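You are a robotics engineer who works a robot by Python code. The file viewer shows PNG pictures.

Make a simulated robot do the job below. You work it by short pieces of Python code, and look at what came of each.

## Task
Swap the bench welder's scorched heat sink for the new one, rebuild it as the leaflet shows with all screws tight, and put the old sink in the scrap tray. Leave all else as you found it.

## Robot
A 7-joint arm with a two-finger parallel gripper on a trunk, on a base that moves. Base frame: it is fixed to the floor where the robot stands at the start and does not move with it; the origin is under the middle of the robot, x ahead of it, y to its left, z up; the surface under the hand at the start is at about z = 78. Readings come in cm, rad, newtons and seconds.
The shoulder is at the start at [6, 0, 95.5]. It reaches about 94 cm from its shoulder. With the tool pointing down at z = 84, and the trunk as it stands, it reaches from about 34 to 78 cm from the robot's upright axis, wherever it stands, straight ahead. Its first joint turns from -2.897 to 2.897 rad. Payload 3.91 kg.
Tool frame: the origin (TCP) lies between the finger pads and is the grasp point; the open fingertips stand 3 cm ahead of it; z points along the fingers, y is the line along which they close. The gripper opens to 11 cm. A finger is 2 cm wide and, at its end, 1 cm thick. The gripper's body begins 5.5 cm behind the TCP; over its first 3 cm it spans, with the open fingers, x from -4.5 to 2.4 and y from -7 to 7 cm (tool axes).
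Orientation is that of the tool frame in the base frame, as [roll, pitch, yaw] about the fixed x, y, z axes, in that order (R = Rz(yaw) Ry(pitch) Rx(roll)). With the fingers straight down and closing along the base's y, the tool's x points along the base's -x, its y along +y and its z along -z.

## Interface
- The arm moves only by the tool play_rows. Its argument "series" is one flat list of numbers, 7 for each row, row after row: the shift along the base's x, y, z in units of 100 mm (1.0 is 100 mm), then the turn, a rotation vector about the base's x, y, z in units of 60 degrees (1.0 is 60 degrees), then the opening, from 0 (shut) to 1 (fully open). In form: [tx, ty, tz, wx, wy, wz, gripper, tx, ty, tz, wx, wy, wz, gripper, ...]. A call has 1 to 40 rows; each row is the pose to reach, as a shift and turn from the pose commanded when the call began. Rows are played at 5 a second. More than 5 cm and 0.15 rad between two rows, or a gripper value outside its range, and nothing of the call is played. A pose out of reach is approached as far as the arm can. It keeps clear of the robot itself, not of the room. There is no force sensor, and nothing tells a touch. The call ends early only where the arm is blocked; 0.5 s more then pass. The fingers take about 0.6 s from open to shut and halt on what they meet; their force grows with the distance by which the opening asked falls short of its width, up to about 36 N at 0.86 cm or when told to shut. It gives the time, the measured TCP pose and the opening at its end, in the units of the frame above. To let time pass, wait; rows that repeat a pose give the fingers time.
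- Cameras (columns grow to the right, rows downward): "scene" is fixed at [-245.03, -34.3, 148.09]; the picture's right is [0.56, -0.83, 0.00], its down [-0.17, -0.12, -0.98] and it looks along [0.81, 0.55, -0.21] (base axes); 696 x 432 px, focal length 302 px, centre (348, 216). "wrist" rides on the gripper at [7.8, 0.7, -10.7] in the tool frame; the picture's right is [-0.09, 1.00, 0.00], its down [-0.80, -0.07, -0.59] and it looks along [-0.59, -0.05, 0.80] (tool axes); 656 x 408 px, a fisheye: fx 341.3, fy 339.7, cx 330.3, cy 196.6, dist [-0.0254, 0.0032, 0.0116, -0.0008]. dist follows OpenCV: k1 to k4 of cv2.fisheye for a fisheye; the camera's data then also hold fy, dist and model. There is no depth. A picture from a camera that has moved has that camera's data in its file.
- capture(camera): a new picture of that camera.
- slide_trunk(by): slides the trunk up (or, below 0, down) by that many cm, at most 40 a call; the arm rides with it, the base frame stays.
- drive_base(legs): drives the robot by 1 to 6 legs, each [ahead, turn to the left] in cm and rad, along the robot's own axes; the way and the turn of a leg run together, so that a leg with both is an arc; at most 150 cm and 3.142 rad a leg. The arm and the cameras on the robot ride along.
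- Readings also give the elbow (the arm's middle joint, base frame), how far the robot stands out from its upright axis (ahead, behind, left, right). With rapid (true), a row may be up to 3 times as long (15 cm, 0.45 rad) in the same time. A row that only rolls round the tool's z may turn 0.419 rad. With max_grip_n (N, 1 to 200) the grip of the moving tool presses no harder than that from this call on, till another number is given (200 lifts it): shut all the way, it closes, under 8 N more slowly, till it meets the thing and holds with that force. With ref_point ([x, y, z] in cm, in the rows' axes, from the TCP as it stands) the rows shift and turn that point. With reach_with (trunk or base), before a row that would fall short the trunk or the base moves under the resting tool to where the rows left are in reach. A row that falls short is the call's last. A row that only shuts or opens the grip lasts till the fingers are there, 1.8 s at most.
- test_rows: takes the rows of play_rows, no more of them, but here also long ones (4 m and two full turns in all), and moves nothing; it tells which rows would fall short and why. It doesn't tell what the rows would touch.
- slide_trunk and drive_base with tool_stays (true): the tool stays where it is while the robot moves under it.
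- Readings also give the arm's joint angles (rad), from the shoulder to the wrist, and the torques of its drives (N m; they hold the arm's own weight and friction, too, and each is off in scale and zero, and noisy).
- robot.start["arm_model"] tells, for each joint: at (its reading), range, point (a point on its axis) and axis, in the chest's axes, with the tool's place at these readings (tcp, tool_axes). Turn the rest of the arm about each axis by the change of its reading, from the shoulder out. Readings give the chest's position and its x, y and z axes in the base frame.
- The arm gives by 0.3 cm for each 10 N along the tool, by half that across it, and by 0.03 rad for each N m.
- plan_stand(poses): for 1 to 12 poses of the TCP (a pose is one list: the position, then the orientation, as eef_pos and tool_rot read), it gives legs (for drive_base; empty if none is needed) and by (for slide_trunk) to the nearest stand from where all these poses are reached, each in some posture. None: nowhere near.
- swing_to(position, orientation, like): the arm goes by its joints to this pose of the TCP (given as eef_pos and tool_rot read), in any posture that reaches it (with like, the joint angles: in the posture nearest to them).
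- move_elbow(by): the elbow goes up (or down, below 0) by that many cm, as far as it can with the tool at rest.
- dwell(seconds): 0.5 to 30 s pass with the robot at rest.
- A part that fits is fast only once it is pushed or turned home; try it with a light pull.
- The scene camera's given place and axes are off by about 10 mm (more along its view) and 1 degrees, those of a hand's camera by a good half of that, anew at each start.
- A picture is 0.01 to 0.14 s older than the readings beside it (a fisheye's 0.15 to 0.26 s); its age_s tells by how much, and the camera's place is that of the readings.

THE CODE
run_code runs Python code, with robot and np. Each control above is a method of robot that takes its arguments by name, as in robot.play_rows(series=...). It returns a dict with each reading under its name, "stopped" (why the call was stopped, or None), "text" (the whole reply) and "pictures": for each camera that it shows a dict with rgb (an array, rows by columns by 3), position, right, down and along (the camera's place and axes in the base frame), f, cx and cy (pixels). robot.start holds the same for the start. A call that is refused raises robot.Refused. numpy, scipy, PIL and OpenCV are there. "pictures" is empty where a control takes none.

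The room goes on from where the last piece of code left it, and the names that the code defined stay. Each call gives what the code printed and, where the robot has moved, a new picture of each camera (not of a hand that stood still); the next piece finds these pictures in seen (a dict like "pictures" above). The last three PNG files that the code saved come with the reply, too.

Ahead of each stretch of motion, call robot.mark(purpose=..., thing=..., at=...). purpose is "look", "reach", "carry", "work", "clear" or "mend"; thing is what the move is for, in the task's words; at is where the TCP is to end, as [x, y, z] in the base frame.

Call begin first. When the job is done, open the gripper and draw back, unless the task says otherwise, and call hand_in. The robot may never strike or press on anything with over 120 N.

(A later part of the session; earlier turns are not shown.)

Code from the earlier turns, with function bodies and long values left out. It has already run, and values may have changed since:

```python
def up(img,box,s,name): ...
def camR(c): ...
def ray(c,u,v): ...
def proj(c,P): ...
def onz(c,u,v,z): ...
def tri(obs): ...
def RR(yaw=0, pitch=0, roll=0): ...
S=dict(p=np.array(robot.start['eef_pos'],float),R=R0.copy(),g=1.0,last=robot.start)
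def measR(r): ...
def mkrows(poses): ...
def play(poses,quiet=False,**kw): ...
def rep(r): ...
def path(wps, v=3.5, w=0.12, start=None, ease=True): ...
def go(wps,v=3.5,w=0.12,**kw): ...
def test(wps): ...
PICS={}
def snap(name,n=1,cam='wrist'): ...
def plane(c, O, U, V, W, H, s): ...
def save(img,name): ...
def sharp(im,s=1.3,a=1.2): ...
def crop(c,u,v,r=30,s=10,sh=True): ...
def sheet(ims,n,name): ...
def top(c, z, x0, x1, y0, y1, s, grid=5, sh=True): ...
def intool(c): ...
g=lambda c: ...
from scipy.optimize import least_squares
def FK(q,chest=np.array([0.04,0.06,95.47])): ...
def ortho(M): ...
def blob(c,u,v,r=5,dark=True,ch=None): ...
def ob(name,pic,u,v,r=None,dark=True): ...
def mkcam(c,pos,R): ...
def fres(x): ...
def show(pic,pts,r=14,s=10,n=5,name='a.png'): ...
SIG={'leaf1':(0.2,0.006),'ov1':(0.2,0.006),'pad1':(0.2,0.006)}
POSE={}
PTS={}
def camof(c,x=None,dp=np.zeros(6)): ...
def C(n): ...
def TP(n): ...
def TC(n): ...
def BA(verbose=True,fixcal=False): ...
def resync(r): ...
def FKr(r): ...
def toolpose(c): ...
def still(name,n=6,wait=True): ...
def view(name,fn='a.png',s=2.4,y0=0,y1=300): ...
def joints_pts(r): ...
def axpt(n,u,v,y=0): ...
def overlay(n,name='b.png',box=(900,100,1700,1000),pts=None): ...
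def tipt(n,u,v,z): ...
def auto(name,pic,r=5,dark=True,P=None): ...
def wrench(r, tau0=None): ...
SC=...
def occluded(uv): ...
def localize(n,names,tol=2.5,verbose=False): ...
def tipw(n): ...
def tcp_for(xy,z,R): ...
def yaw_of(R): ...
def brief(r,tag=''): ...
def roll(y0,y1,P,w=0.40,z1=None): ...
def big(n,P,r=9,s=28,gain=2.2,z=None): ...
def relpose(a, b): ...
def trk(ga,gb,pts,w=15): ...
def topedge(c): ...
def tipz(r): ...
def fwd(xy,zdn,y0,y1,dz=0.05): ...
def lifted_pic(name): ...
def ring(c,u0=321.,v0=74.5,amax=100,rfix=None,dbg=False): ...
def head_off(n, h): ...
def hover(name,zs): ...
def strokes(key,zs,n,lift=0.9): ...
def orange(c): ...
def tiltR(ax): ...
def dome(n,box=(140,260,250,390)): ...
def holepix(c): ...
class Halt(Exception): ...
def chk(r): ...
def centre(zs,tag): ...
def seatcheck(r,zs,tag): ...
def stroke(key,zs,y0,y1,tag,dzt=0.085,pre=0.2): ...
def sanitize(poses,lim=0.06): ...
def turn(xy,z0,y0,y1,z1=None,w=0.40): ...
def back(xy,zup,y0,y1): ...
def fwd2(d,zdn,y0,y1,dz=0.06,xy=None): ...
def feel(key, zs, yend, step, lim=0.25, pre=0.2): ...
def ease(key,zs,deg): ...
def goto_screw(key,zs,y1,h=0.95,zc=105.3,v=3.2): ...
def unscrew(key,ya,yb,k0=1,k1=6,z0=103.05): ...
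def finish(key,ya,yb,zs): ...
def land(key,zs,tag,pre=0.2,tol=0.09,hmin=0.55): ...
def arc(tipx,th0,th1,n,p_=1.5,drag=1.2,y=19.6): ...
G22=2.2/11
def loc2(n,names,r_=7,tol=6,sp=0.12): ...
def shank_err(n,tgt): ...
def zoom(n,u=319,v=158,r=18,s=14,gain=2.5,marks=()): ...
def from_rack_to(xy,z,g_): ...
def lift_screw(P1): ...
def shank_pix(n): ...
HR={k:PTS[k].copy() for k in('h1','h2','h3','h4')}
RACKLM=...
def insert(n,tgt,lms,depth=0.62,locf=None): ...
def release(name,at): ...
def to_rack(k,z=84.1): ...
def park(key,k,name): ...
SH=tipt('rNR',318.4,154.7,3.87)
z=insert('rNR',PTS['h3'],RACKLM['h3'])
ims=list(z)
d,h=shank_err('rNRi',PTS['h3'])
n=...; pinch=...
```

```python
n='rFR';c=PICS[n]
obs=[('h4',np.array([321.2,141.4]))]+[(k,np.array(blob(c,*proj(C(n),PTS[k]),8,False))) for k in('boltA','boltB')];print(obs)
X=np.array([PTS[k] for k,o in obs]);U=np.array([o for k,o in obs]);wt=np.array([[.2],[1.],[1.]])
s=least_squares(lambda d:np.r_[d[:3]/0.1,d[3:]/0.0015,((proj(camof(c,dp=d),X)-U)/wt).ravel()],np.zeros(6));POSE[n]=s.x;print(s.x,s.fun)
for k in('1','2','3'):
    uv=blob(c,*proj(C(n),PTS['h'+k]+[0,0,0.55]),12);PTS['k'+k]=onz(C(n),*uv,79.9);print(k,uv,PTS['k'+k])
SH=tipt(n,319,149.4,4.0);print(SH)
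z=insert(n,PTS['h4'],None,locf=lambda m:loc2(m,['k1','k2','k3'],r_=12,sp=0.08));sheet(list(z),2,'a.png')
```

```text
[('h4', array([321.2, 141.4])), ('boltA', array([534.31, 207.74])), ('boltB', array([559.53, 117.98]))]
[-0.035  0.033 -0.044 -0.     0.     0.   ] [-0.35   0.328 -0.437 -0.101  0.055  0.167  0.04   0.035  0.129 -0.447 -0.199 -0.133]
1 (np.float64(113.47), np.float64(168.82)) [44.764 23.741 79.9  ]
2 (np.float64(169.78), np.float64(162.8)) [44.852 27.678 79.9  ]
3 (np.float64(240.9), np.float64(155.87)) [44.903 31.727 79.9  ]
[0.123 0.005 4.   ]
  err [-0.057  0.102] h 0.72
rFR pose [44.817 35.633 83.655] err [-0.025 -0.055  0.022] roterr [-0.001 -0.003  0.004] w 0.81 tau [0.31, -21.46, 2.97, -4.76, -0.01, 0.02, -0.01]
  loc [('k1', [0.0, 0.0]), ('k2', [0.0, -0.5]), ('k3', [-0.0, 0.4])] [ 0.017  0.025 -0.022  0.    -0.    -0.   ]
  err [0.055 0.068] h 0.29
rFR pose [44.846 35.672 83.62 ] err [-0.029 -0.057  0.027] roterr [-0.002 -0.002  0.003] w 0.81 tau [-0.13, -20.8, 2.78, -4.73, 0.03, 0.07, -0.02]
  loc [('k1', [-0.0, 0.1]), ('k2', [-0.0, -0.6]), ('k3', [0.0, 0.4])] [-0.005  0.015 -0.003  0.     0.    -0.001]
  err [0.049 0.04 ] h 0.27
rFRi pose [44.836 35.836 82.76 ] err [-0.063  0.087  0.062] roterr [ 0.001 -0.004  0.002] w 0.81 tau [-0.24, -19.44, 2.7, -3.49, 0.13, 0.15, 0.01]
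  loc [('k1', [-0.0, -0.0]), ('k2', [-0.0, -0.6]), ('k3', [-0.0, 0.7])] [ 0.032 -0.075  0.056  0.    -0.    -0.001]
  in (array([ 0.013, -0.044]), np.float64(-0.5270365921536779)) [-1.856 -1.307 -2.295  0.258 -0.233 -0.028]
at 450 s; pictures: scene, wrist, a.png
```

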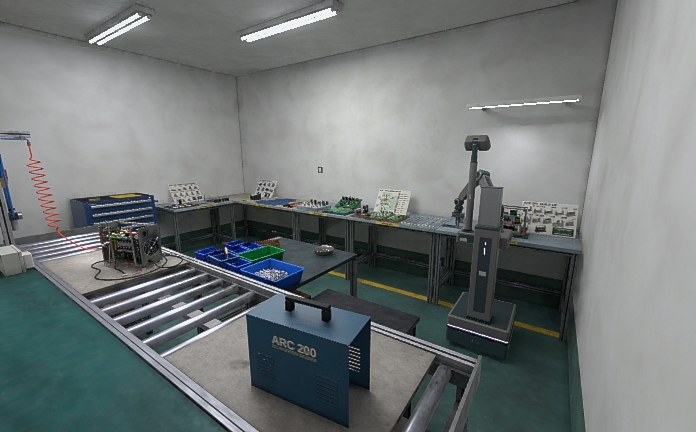

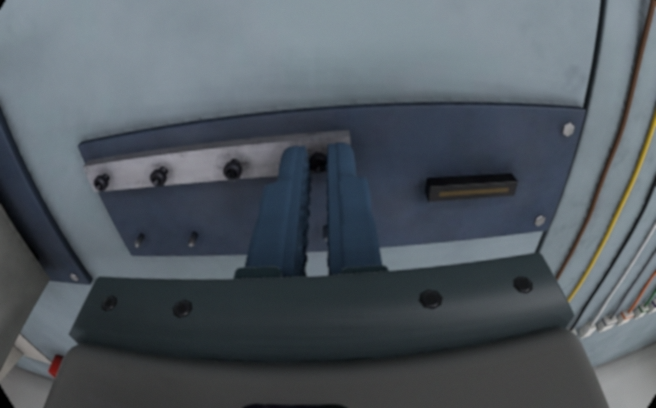

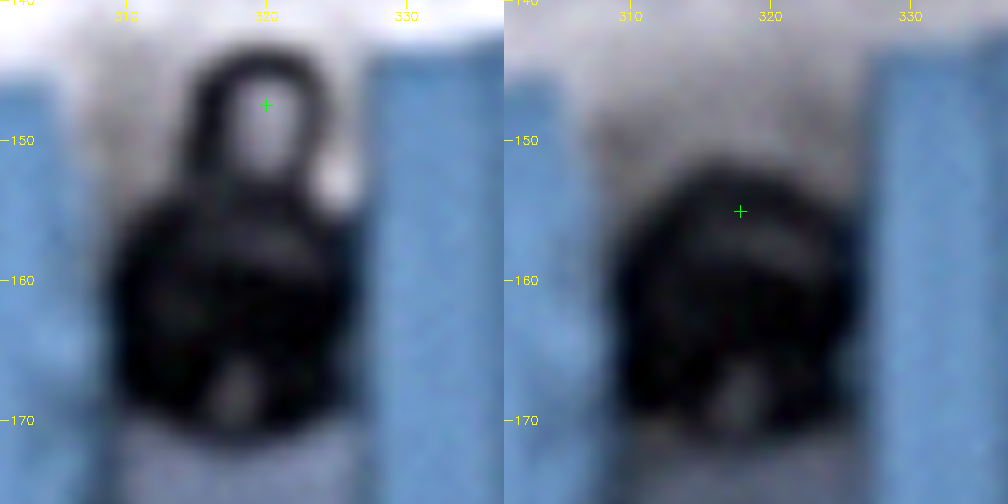

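```python
release('far right screw',[44.8,35.7,84.3])
G36=3.6/11
robot.mark(purpose='reach',thing='far rail',at=[52.08,-3.75,104.8])
go([([45,33,92],RR(-5),G22,3),([46,24,106],RR(-35),G36,3.6),([49,12,111],RR(-65),G36,3.6),([52.08,-2.5,110],RR(-90),G36,3.4),([52.08,-3.75,108],RR(-90),G36,1.0)],w=0.145)
still('ra1');view('ra1')
```

```text
t 455.7 pos [52.18, -3.66, 108.14] err [0.1  0.09 0.14] roterr [-0.004  0.003  0.   ] w 3.57 
 q [0.079, 0.262, 0.0, 1.782, -0.003, 1.1, 1.492] tau [0.18, -15.14, 0.14, -6.99, -0.01, 0.14, -0.01]
ra1 pose [ 52.109  -3.711 108.135] err [0.029 0.039 0.135] roterr [-0.003  0.002  0.001] w 3.57 tau [-0.09, -14.92, 0.23, -6.93, 0.02, 0.02, 0.03]
at 456 s; pictures: scene, wrist, a.png
```

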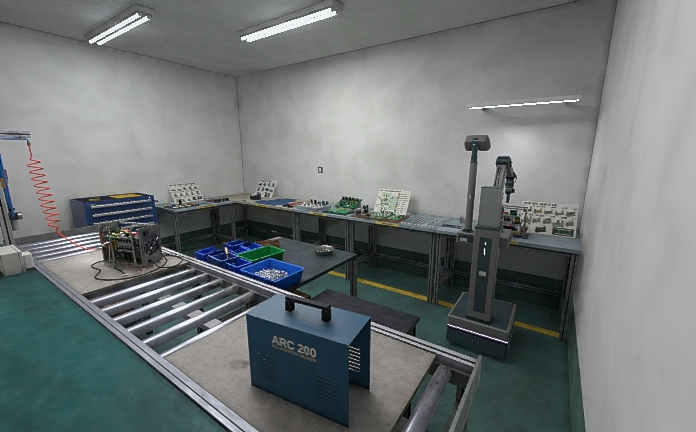

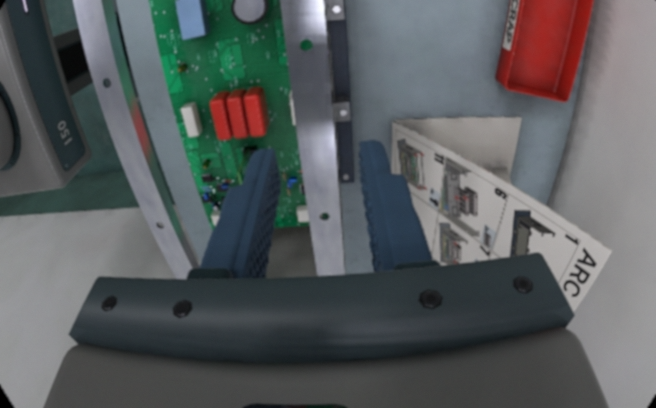

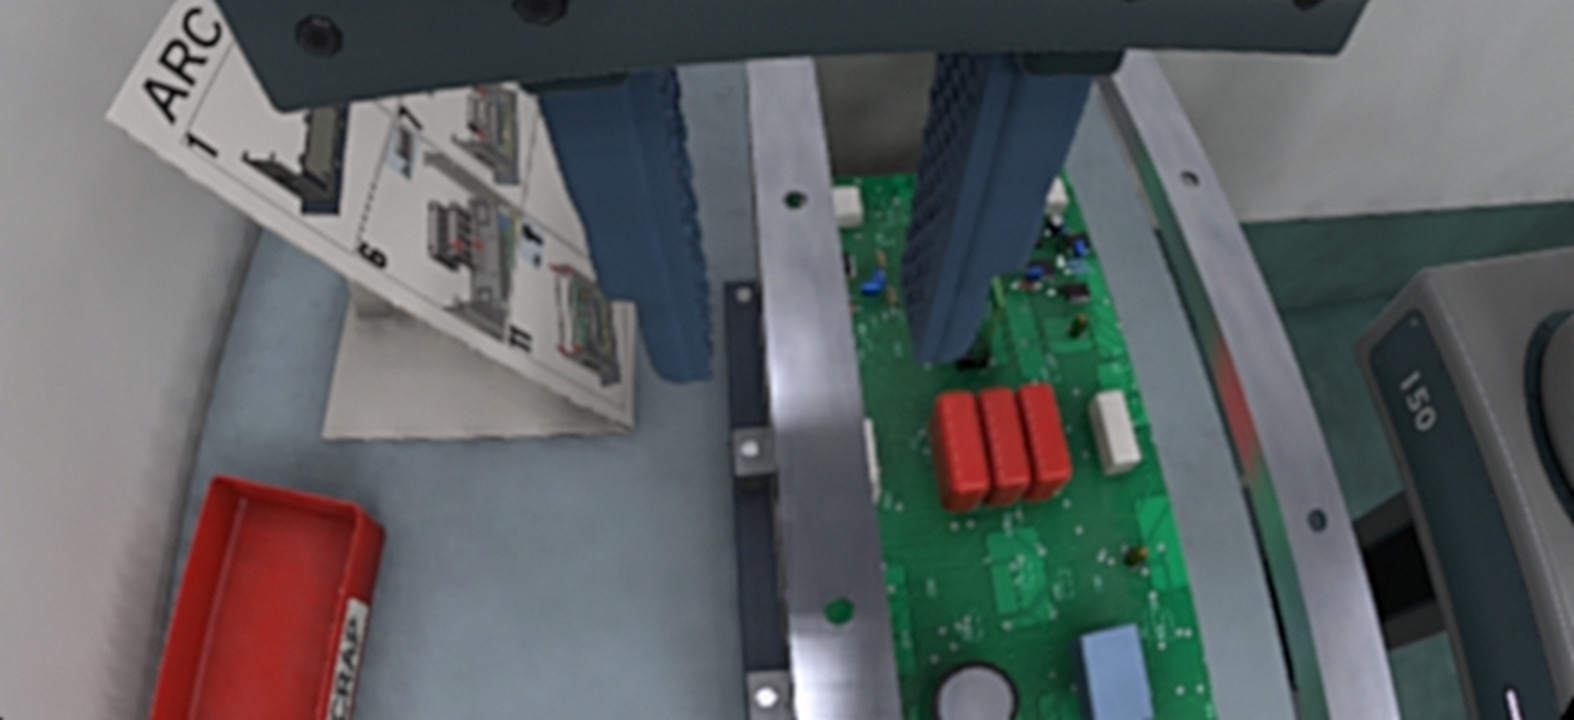

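```python
save(top(C('ra1'),102.93,38,58,-14,4,45,1),'a.png')
for k,uv in dict(rFb=(306,45),rFa=(324.5,216),rNb=(106.5,83),rNa=(160,225)).items():
    o=blob(PICS['ra1'],*uv,8,True,ch=[1,0,0]);print(k,o,onz(C('ra1'),*o,102.9),PTS.get(k))
```

```text
rFb (np.float64(305.52), np.float64(44.93)) [ 51.913   1.242 102.9  ] [ 52.104   1.25  102.917]
rFa (np.float64(324.36), np.float64(216.11)) [ 51.912  -8.717 102.9  ] [ 52.048  -8.749 102.88 ]
rNb (np.float64(106.29), np.float64(82.63)) [ 41.006   1.273 102.9  ] None
rNa (np.float64(159.25), np.float64(225.46)) [ 40.893  -8.725 102.9  ] [ 41.045  -8.693 102.883]
at 456 s; pictures: a.png
```

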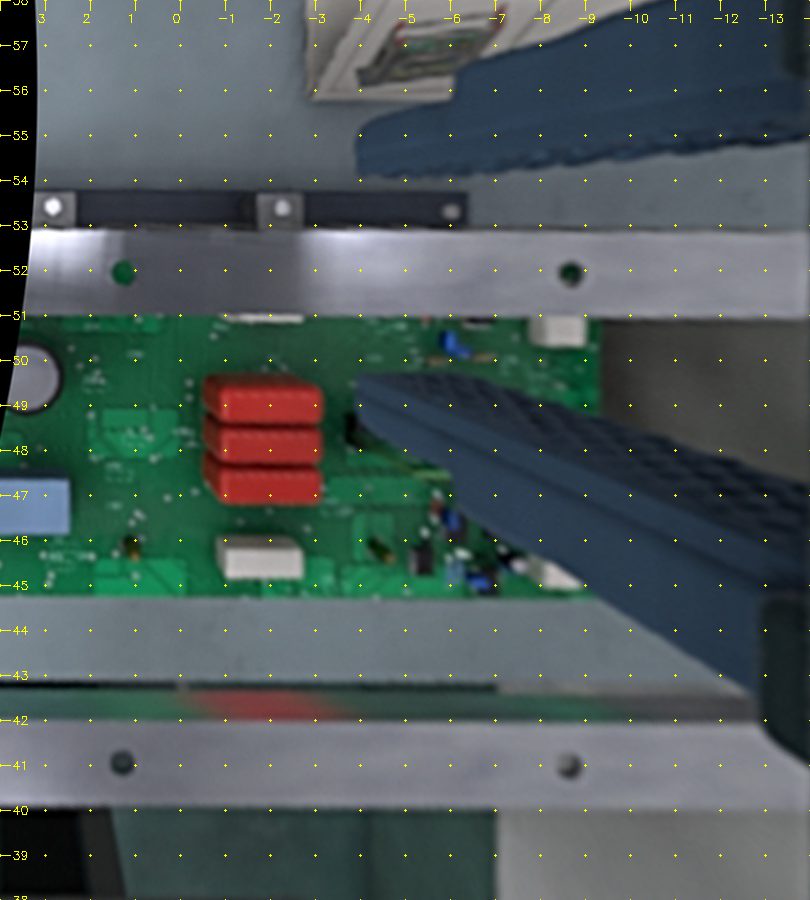

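```python
P1=np.array([51.97,-3.75,104.85])
r=play(path([(P1,None,G36,1.1)])+[(P1,S['R'],0)],max_grip_n=20)
still('ra2');tau0=np.array(S['last']['joint torques']);RAIL={'far':dict(cmd=P1.copy())}
robot.mark(purpose='carry',thing='far rail',at=[50,-42,81.2])
r=go([(P1+[0,0,0.5],None,0,0.25)]);print(wrench(r,tau0))
r=go([(P1+[0,0,2.5],None,0,0.6)]);print(wrench(r,tau0))
still('ra3');view('ra3')
for n in('ra2','ra3'): print([blob(PICS[n],*proj(C(n),C(n)['position']*0+TP(n)[0]+TP(n)[1]@np.array([x_,0,1.95])),9,True,ch=[1,0,0]) for x_ in(5,-5)])
```

```text
t 458.3 pos [51.97, -3.72, 104.96] err [0.   0.03 0.11] roterr [-0.004  0.001 -0.001] w 1.83 
 q [0.077, 0.288, -0.003, 1.845, -0.002, 1.009, 1.491] tau [-0.08, -15.48, 0.76, -5.28, 0.05, 0.64, -0.06]
ra2 pose [ 51.897  -3.813 104.89 ] err [-0.073 -0.063  0.04 ] roterr [-0.003 -0.001  0.   ] w 1.83 tau [-0.11, -15.04, 0.54, -5.45, 0.05, 0.7, -0.02]
t 459.5 pos [51.97, -3.8, 105.2] err [ 0.   -0.05 -0.15] roterr [-0.004  0.001 -0.002] w 1.83 
 q [0.075, 0.286, -0.005, 1.838, -0.003, 1.019, 1.494] tau [-0.3, -15.69, 0.4, -6.31, 0.13, 0.51, -0.07]
[ 1.193 -0.248  1.531  0.157  0.045  0.049]
t 460.7 pos [51.97, -3.67, 107.22] err [ 0.    0.08 -0.13] roterr [-0.004  0.001  0.   ] w 1.83 
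 q [0.073, 0.265, -0.005, 1.803, -0.002, 1.077, 1.492] tau [0.13, -15.39, 0.01, -7.5, 0.0, 0.02, 0.0]
[ 5.381 -1.315  1.948  0.148  0.428 -0.022]
ra3 pose [ 51.948  -3.673 107.262] err [-0.022  0.077 -0.088] roterr [-0.004  0.001  0.001] w 1.83 tau [0.18, -15.09, 0.42, -6.93, 0.01, 0.02, 0.03]
[(np.float64(305.53), np.float64(57.94)), (np.float64(327.04), np.float64(254.25))]
[(np.float64(305.73), np.float64(57.49)), (np.float64(327.24), np.float64(254.31))]
at 461 s; pictures: scene, wrist, a.png
```

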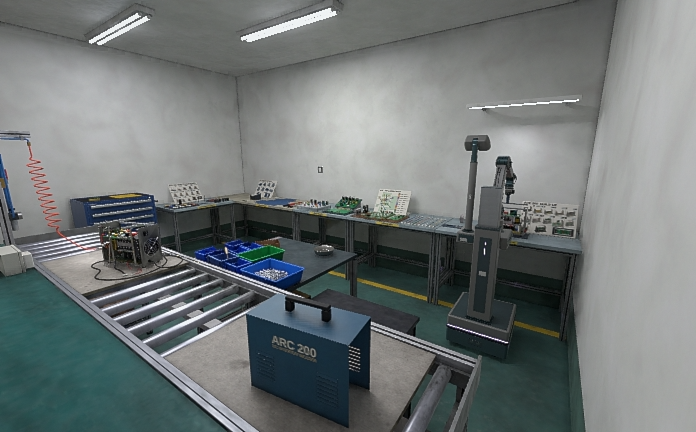

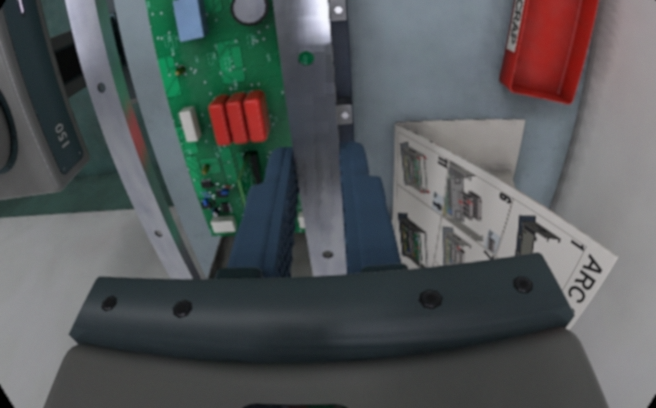

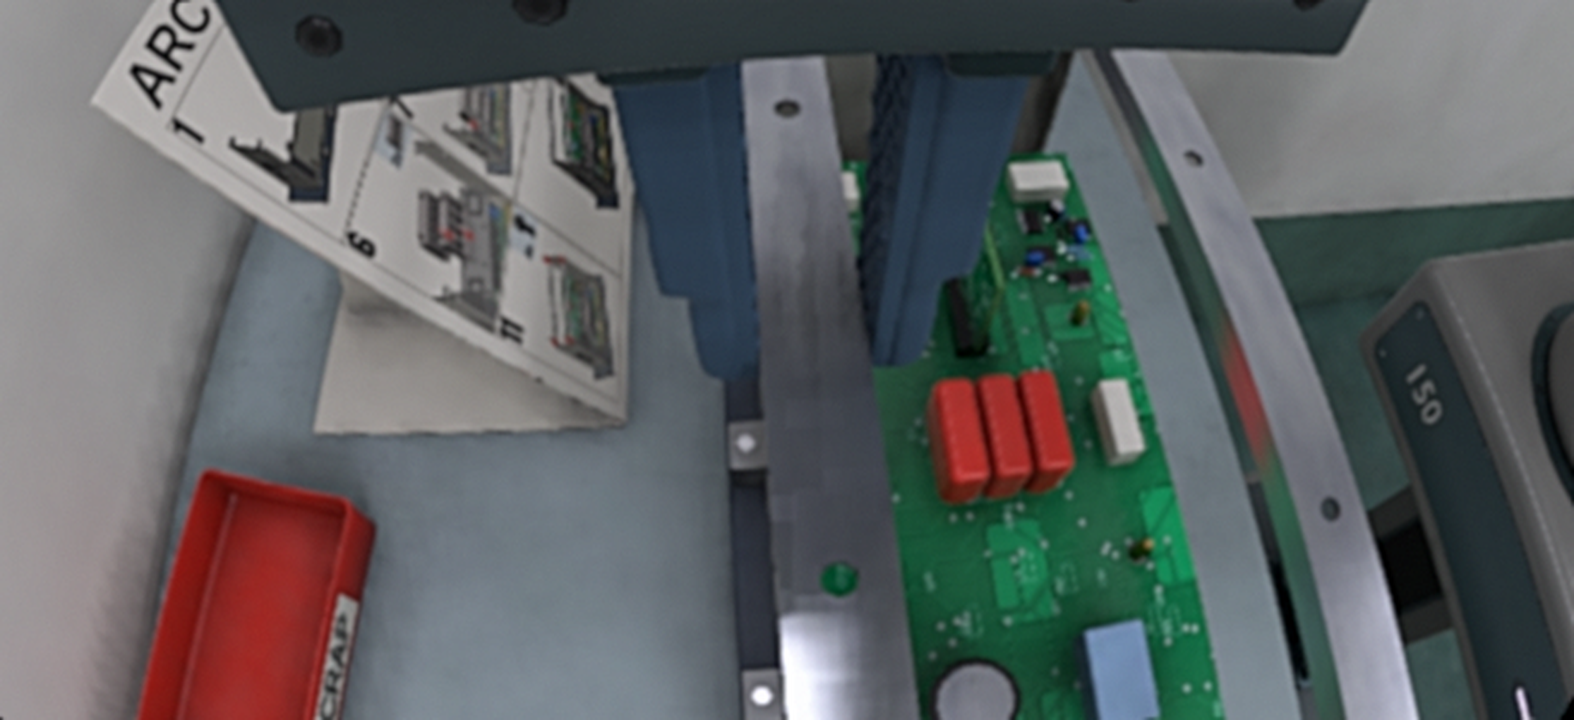

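```python
Ry=RR(-90)
go([([51.9,-6,109],Ry,0,1.5),([50.3,-39,108],Ry,0,3.6),([50,-42,103],Ry,0,3.0),([50,-42,85],Ry,0,3.4),([50,-42,81.7],Ry,0,1.1)])
still('ra4');tau0=np.array(S['last']['joint torques'])
r=go([([50,-42,81.1],Ry,0,0.2)]);print(wrench(r,tau0))
view('ra4')
```

```text
t 466.1 pos [50.13, -42.03, 81.51] err [ 0.13 -0.03 -0.19] roterr [-0.004  0.001  0.   ] w 1.83 
 q [0.702, 0.963, -0.094, 1.393, 0.105, 0.791, 0.742] tau [0.28, -25.51, -0.42, -6.19, -0.02, 0.13, -0.02]
ra4 pose [ 50.1   -42.009  81.546] err [ 0.1   -0.009 -0.154] roterr [-0.003  0.001  0.001] w 1.83 tau [0.1, -25.72, -0.25, -5.93, -0.03, 0.06, -0.01]
t 467.4 pos [50.18, -41.83, 81.14] err [0.18 0.17 0.04] roterr [-0.004  0.001  0.   ] w 1.83 
 q [0.7, 0.972, -0.094, 1.389, 0.105, 0.785, 0.742] tau [0.13, -25.47, -0.24, -6.12, 0.06, 0.06, -0.03]
[ 0.913 -1.106 -0.505  0.321  0.084  0.018]
at 467 s; pictures: scene, wrist, a.png
```

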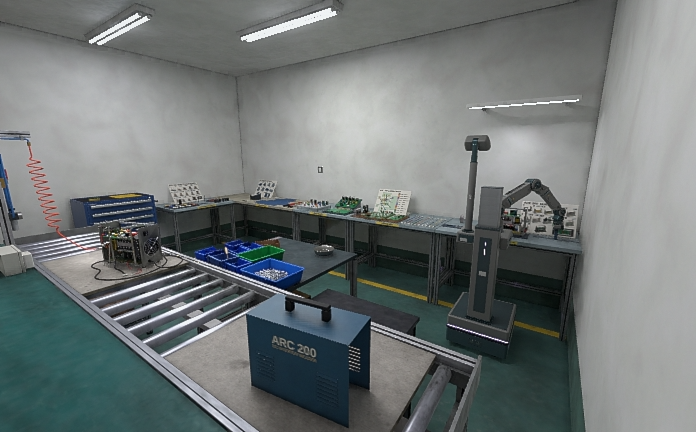

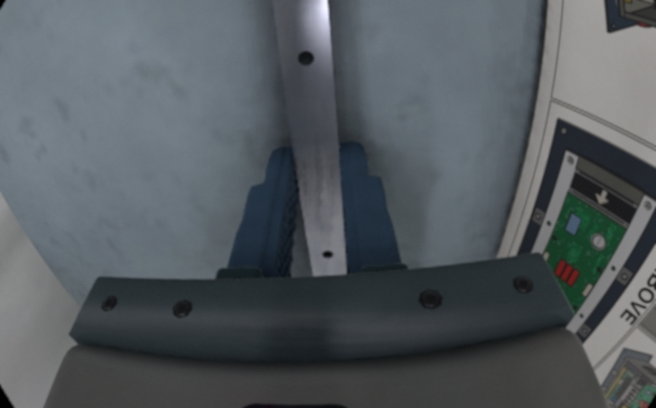

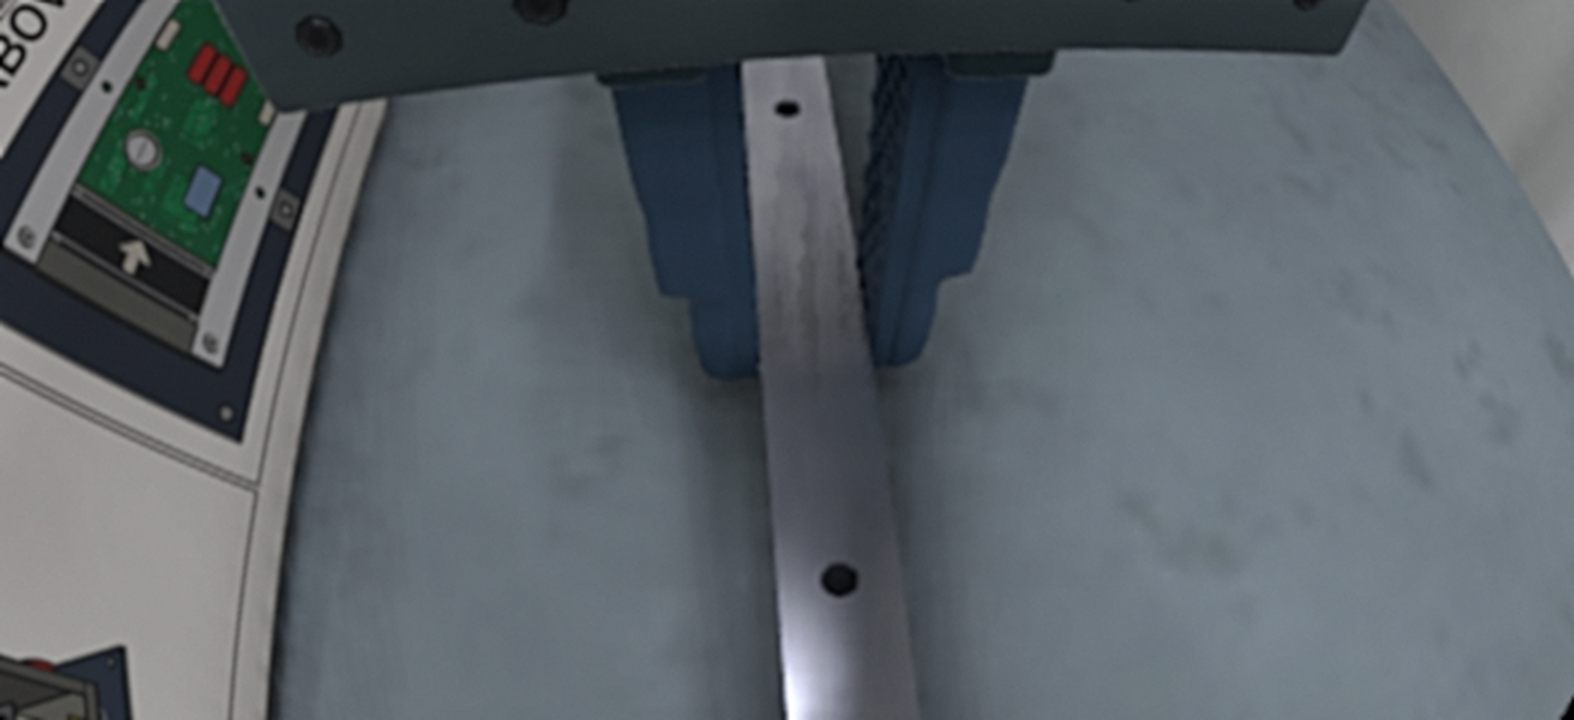

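```python
r=go([([50,-42,80.95],Ry,0,0.2)]);print(wrench(r,tau0));RAIL['far']['down']=S['p'].copy()
robot.mark(purpose='clear',thing='far rail',at=[50,-42,84])
play([(S['p']+[0,0,0.05],Ry,G36)]+path([([50,-42,84],Ry,G36,1.2)]),quiet=True)
still('ra5')
robot.mark(purpose='reach',thing='near rail',at=[41.07,-3.7,104.85])
go([([49,-40,92],Ry,G36,3),([46,-31,107],Ry,G36,3.6),([44,-22,110],Ry,G36,3.6),([41.05,-5,109.5],Ry,G36,3.6),([41.05,-3.75,107.5],Ry,G36,1.0)])
still('rb1');view('rb1');view('ra5','b.png')
```

```text
t 467.8 pos [50.18, -41.85, 81.14] err [0.18 0.15 0.19] roterr [-0.004  0.003  0.001] w 1.83 
 q [0.702, 0.974, -0.094, 1.388, 0.105, 0.784, 0.74] tau [1.2, -22.93, -0.72, -5.33, -0.14, -0.02, -0.03]
[ 1.116 -3.353 -4.897  0.542  0.268  0.019]
ra5 pose [ 49.846 -42.139  84.087] err [-0.154 -0.139  0.087] roterr [-0.002 -0.     0.001] w 3.67 tau [-0.2, -24.21, -0.29, -6.02, -0.01, 0.06, -0.02]
t 474.1 pos [41.09, -3.81, 107.55] err [ 0.04 -0.06  0.05] roterr [-0.002  0.001 -0.001] w 3.67 
 q [0.169, -0.005, 0.063, 2.136, -0.002, 1.009, 1.464] tau [-0.72, -9.51, 0.54, -6.71, 0.1, 0.05, 0.04]
rb1 pose [ 41.07   -3.818 107.516] err [ 0.02  -0.068  0.016] roterr [-0.002 -0.     0.   ] w 3.67 tau [0.31, -9.36, 0.47, -6.54, 0.01, 0.04, -0.03]
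at 475 s; pictures: scene, wrist, a.png, b.png
```

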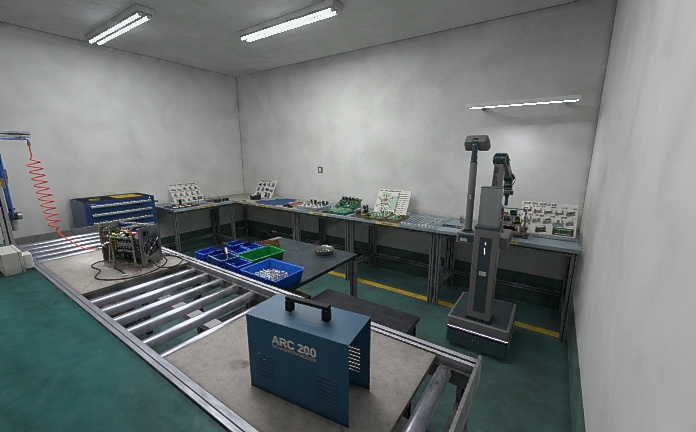

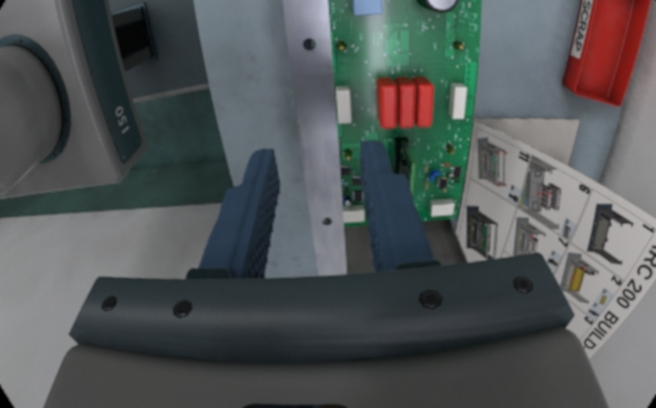

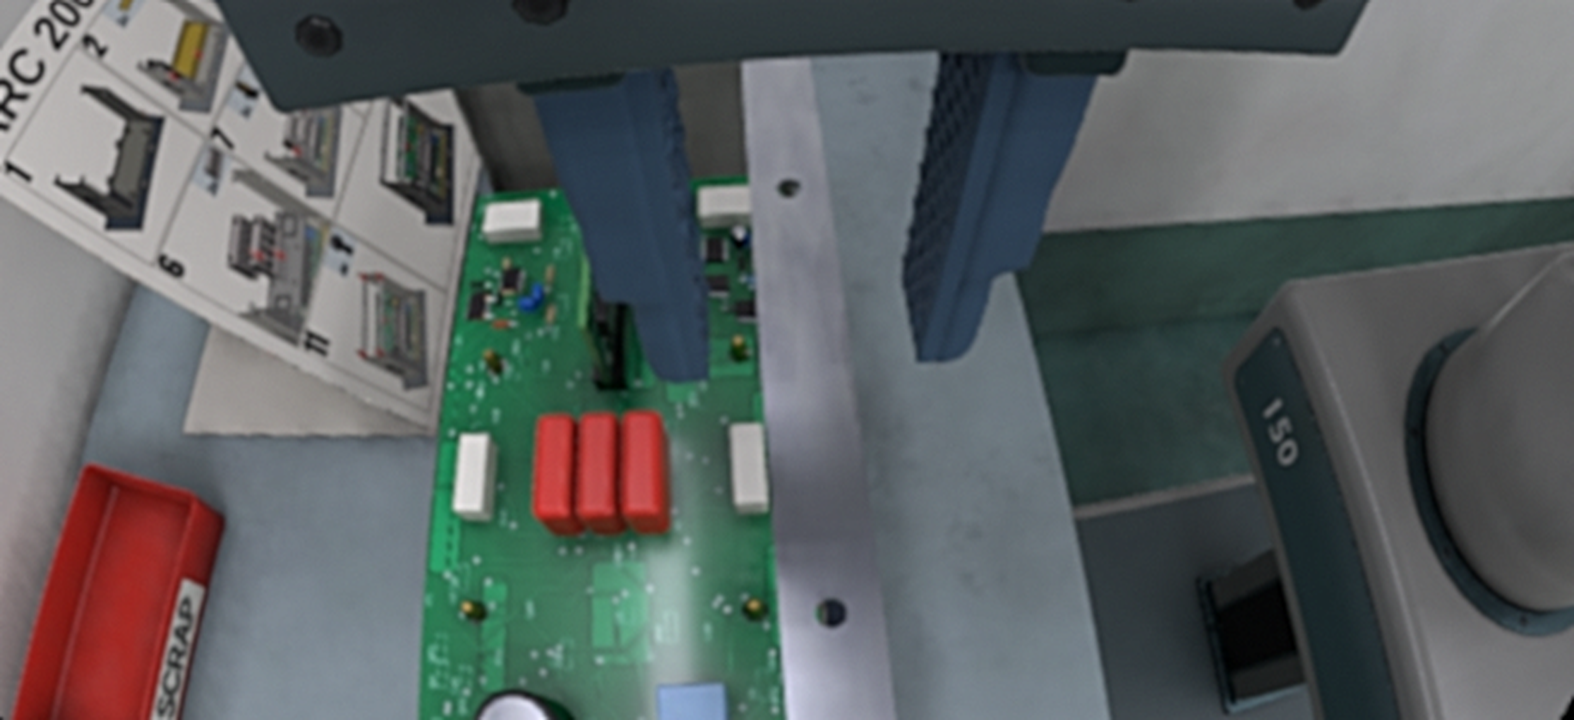

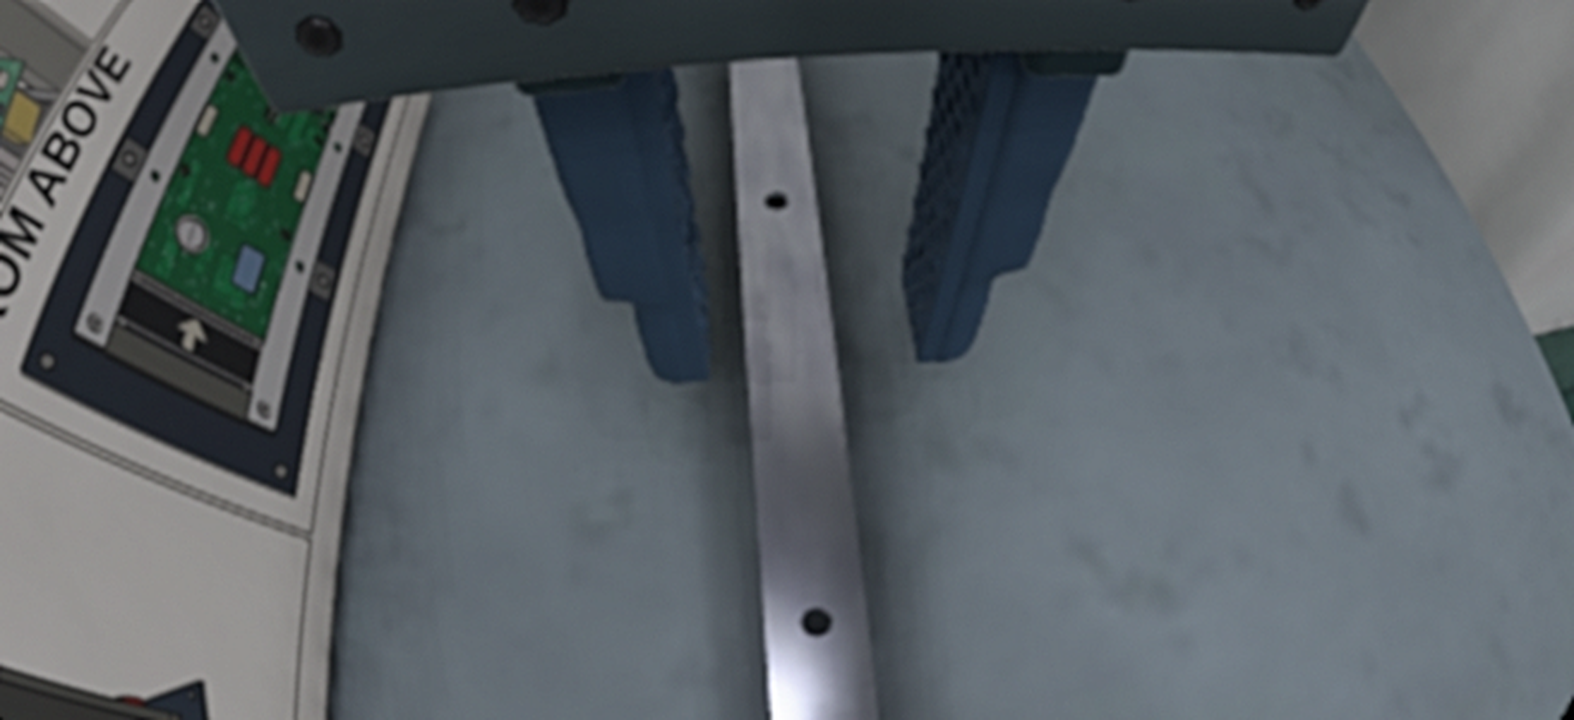

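```python
hs=[onz(C('rb1'),*blob(PICS['rb1'],*uv,8,True,ch=[1,0,0]),102.9) for uv in((309,44),(327,221))];print(hs)
d=np.mean(hs,0)[:2]-(TP('rb1')[0]+TP('rb1')[1]@[0,0,4.6])[:2];print(d)
P1=S['p']+np.r_[0.8*d,0];P1[2]=104.88
r=play(path([(P1,None,G36,1.0)])+[(P1,S['R'],0)],max_grip_n=20)
still('rb2');tau0=np.array(S['last']['joint torques']);RAIL['near']=dict(cmd=P1.copy())
robot.mark(purpose='carry',thing='near rail',at=[43,-42,81.1])
r=go([(P1+[0,0,0.5],None,0,0.25),(P1+[0,0,2.5],None,0,0.7)]);print(wrench(r,tau0))
still('rb3')
if 1.7<r['gripper_width']<2 and abs(r['eef_pos'][2]-S['p'][2])<0.3:
    go([([41.2,-6,109],Ry,0,1.5),([42.8,-39,108],Ry,0,3.6),([43,-42,103],Ry,0,3.0),([43,-42,85],Ry,0,3.4),([43,-42,81.7],Ry,0,1.1),([43,-42,81.05],Ry,0,0.25)])
    RAIL['near']['down']=S['p'].copy()
view('rb3')
```

```text
[array([ 41.055,   1.268, 102.9  ]), array([ 41.036,  -8.693, 102.9  ])]
[-0.026  0.112]
t 476.9 pos [40.99, -3.66, 104.81] err [-0.039  0.    -0.07 ] roterr [-0.002  0.001 -0.001] w 1.82 
 q [0.166, 0.03, 0.063, 2.18, -0.005, 0.932, 1.471] tau [0.05, -9.51, 0.88, -6.39, 0.03, 0.07, 0.03]
rb2 pose [ 41.024  -3.687 104.879] err [-0.005 -0.027 -0.001] roterr [-0.001  0.001  0.   ] w 1.82 tau [-0.05, -9.55, 0.57, -6.24, 0.04, 0.02, 0.03]
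t 478.8 pos [40.96, -3.73, 107.37] err [-0.069 -0.07  -0.01 ] roterr [-0.002  0.001 -0.001] w 1.82 
 q [0.166, -0.007, 0.061, 2.142, -0.002, 1.005, 1.466] tau [0.2, -8.8, 0.35, -6.89, -0.03, -0.01, 0.03]
[ 3.541 -1.035  0.158  0.127  0.704 -0.001]
rb3 pose [ 41.021  -3.728 107.409] err [-0.008 -0.068  0.029] roterr [-0.002  0.    -0.001] w 1.82 tau [0.06, -9.66, 0.24, -7.18, 0.0, 0.05, 0.01]
t 484.7 pos [42.84, -42.04, 81.19] err [-0.16 -0.04  0.14] roterr [-0.002  0.001 -0.001] w 1.82 
 q [0.744, 0.874, -0.152, 1.613, 0.185, 0.667, 0.583] tau [0.17, -23.95, -0.63, -5.18, 0.02, -0.02, -0.02]
at 485 s; pictures: scene, wrist, a.png
```

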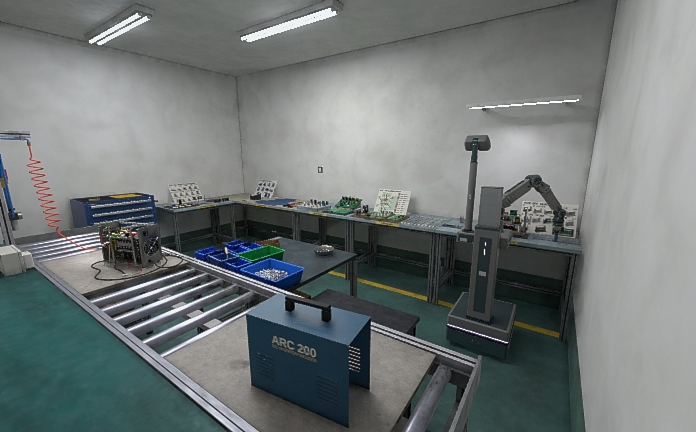

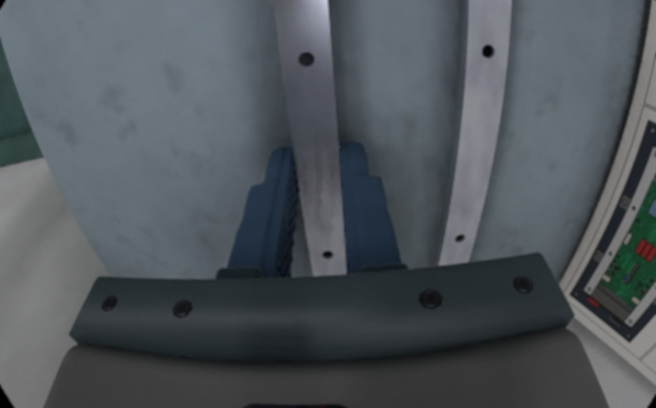

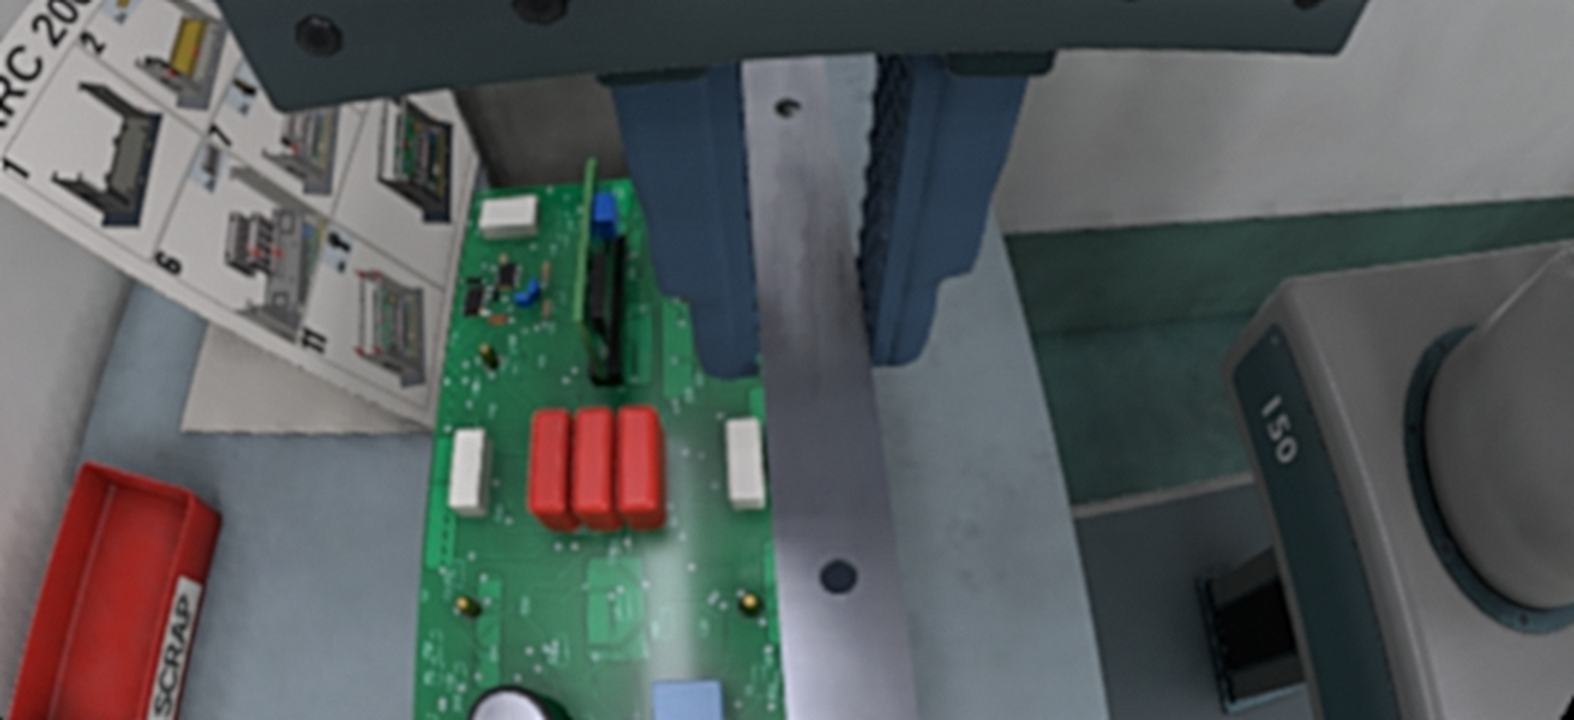

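```python
show(None,[('rb1',342,47),('rb1',459,46),('rb1',348,155),('rb1',451,149),('ra1',183,68),('ra1',207,164),('w0',425,180),('w0',341,185),('p1',166,98),('p1',86,116),
('ov1',137,68),('ov1',81,77),('m1',427,133),('m1',489,132),('nl0',455,100)],r=12,s=11)
sheet([crop(PICS['rb1'],405,103,40,7),crop(PICS['ra1'],238,114,40,7),crop(PICS['w0'],390,155,40,7),crop(PICS['p1'],105,62,40,7),crop(PICS['m1'],463,105,40,7),crop(PICS['ra2'],228,127,40,7)],3,'b.png')
```

```text
at 485 s; pictures: a.png, b.png
```

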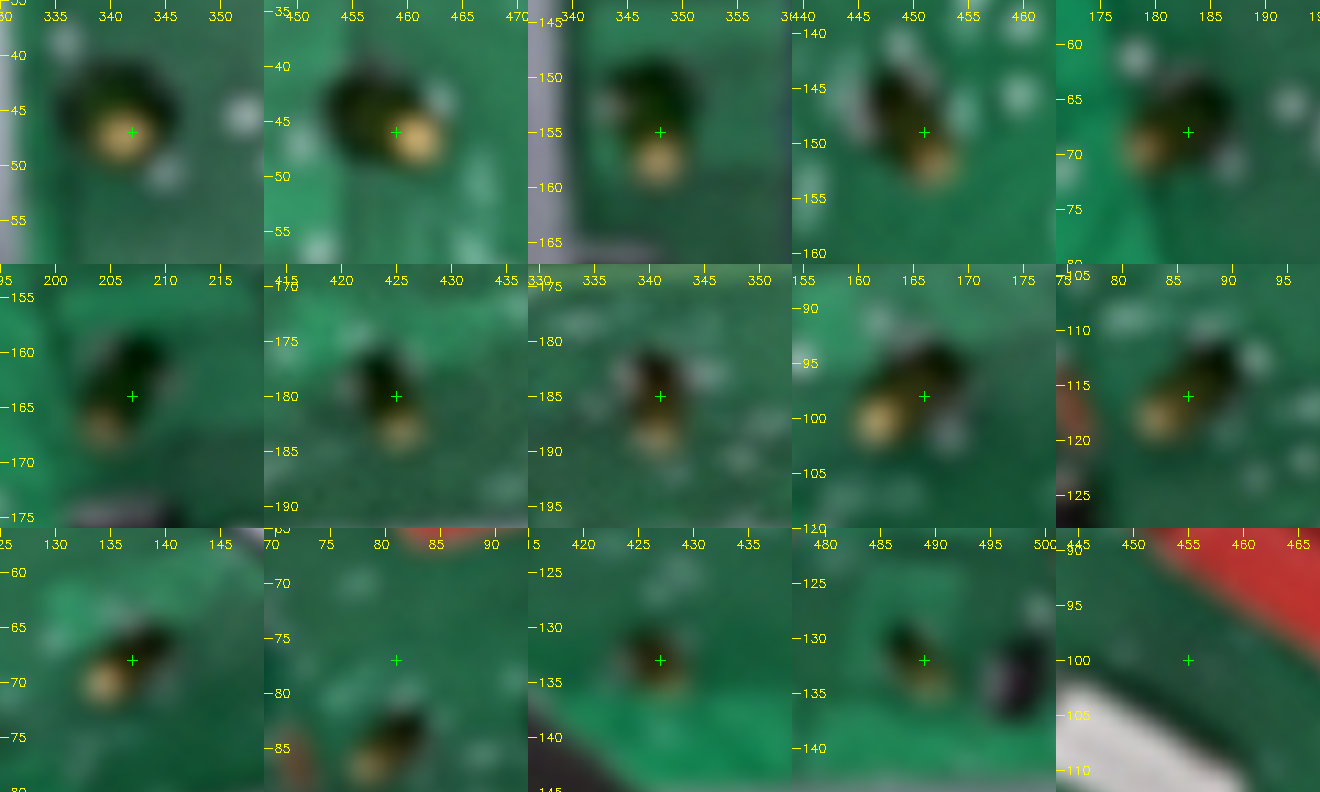

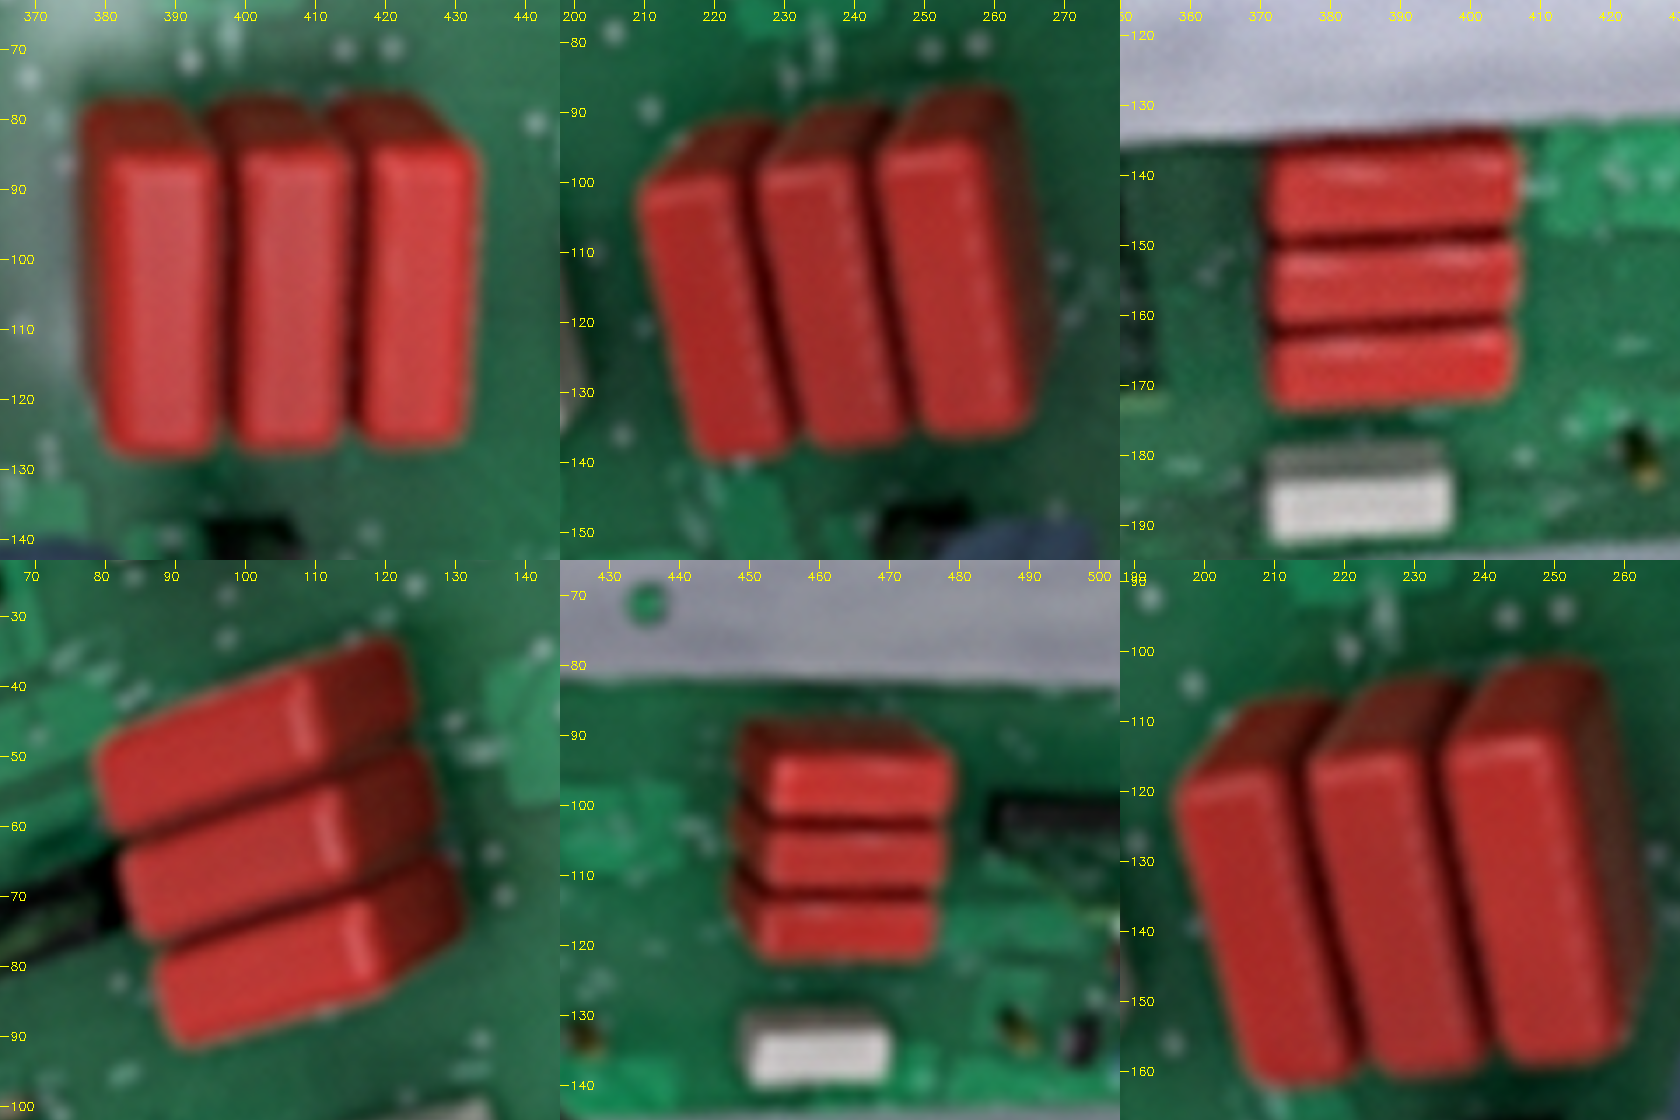

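```python
for n in('ra1','rb1','p1','ra2','rb2','m1'): SIG[n]=(0.07,0.0013)
ob('rFb','ra1',305.52,44.93);ob('rFa','ra1',324.36,216.11);ob('rNa','ra1',159.25,225.46);ob('rNb','ra1',106.29,82.63)
ob('rNb','rb1',*blob(PICS['rb1'],309,44,8,True,ch=[1,0,0]));ob('rNa','rb1',*blob(PICS['rb1'],327,221,8,True,ch=[1,0,0]))
ob('pNL','rb1',341.1,46.5);ob('pNL','ra1',179,69.5);ob('pNL','m1',427.8,133.8)
ob('pFL','rb1',460.8,46.7);ob('pFL','w0',425.4,183.1);ob('pFL','p1',161.8,100.2);ob('pFL','ov1',134.3,70)
ob('pNR','rb1',347.8,157.6);ob('pNR','ra1',204.3,166.8);ob('pNR','m1',489.6,134.2)
ob('pFR','rb1',451.8,152.1);ob('pFR','w0',340.9,189);ob('pFR','p1',83.1,118.1);ob('pFR','ov1',78.5,86.7)
ob('cap','rb1',406.3,105.8);ob('cap','ra1',237.3,116.8);ob('cap','p1',99,65);ob('cap','m1',464.6,107.8)
BA(verbose=['pNL','pFL','pNR','pFR','cap','rFa','rFb','rNa','rNb','sFL','sFR','sNR','h1','h2','h3','h4']);print({k:POSE[k] for k in('ra1','rb1','p1')})
zb=PTS['pNL'][2]-0.65
sheet([top(C('rb1'),zb,38,55,-18,8,36,1),top(C('m1'),zb,38,55,-18,8,36,1)],1,'a.png')
```

```text
cal [-0.126  0.288  0.356 -0.015  0.008 -0.01  -0.03  -0.077  0.097] sd [0.031 0.018 0.057 0.001 0.001 0.001] cost 75.20365580790008 192
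h2 [44.719 27.739 79.348] [0.03  0.028 0.074] {}
h3 [44.757 31.728 79.343] [0.032 0.032 0.075] {}
h4 [44.774 35.735 79.335] [0.035 0.039 0.078] {}
h1 [44.684 23.736 79.354] [0.029 0.026 0.074] {}
sFL [ 52.127  10.951 103.004] [0.03  0.031 0.073] {}
sFR [ 51.975 -18.463 103.024] [0.056 0.055 0.084] {}
sNR [ 40.977 -18.391 102.98 ] [0.047 0.061 0.096] {}
rFa [ 52.021  -8.744 102.873] [0.036 0.037 0.074] {}
rFb [ 52.055   1.257 102.933] [0.03  0.028 0.073] {}
rNa [ 41.024  -8.684 102.905] [0.033 0.035 0.072] {}
rNb [ 41.075   1.298 102.866] [0.029 0.028 0.075] {}
pNL [42.679 -0.198 96.476] [0.035 0.037 0.11 ] {'m1': [-0.5, 1.2]}
pFL [50.478 -0.26  96.593] [0.036 0.029 0.082] {}
pNR [42.63  -8.17  96.623] [0.04  0.059 0.109] {}
pFR [50.458 -8.26  96.565] [0.041 0.04  0.085] {}
cap [46.547 -3.988 97.697] [0.031 0.041 0.093] {'m1': [0.2, -0.7]}
{'ra1': array([ 0.117,  0.008,  0.017,  0.   , -0.   , -0.001]), 'rb1': array([ 0.012,  0.026,  0.019, -0.   , -0.   , -0.   ]), 'p1': array([ 0.028, -0.027,  0.018, -0.001, -0.   ,  0.   ])}
at 485 s; pictures: a.png
```

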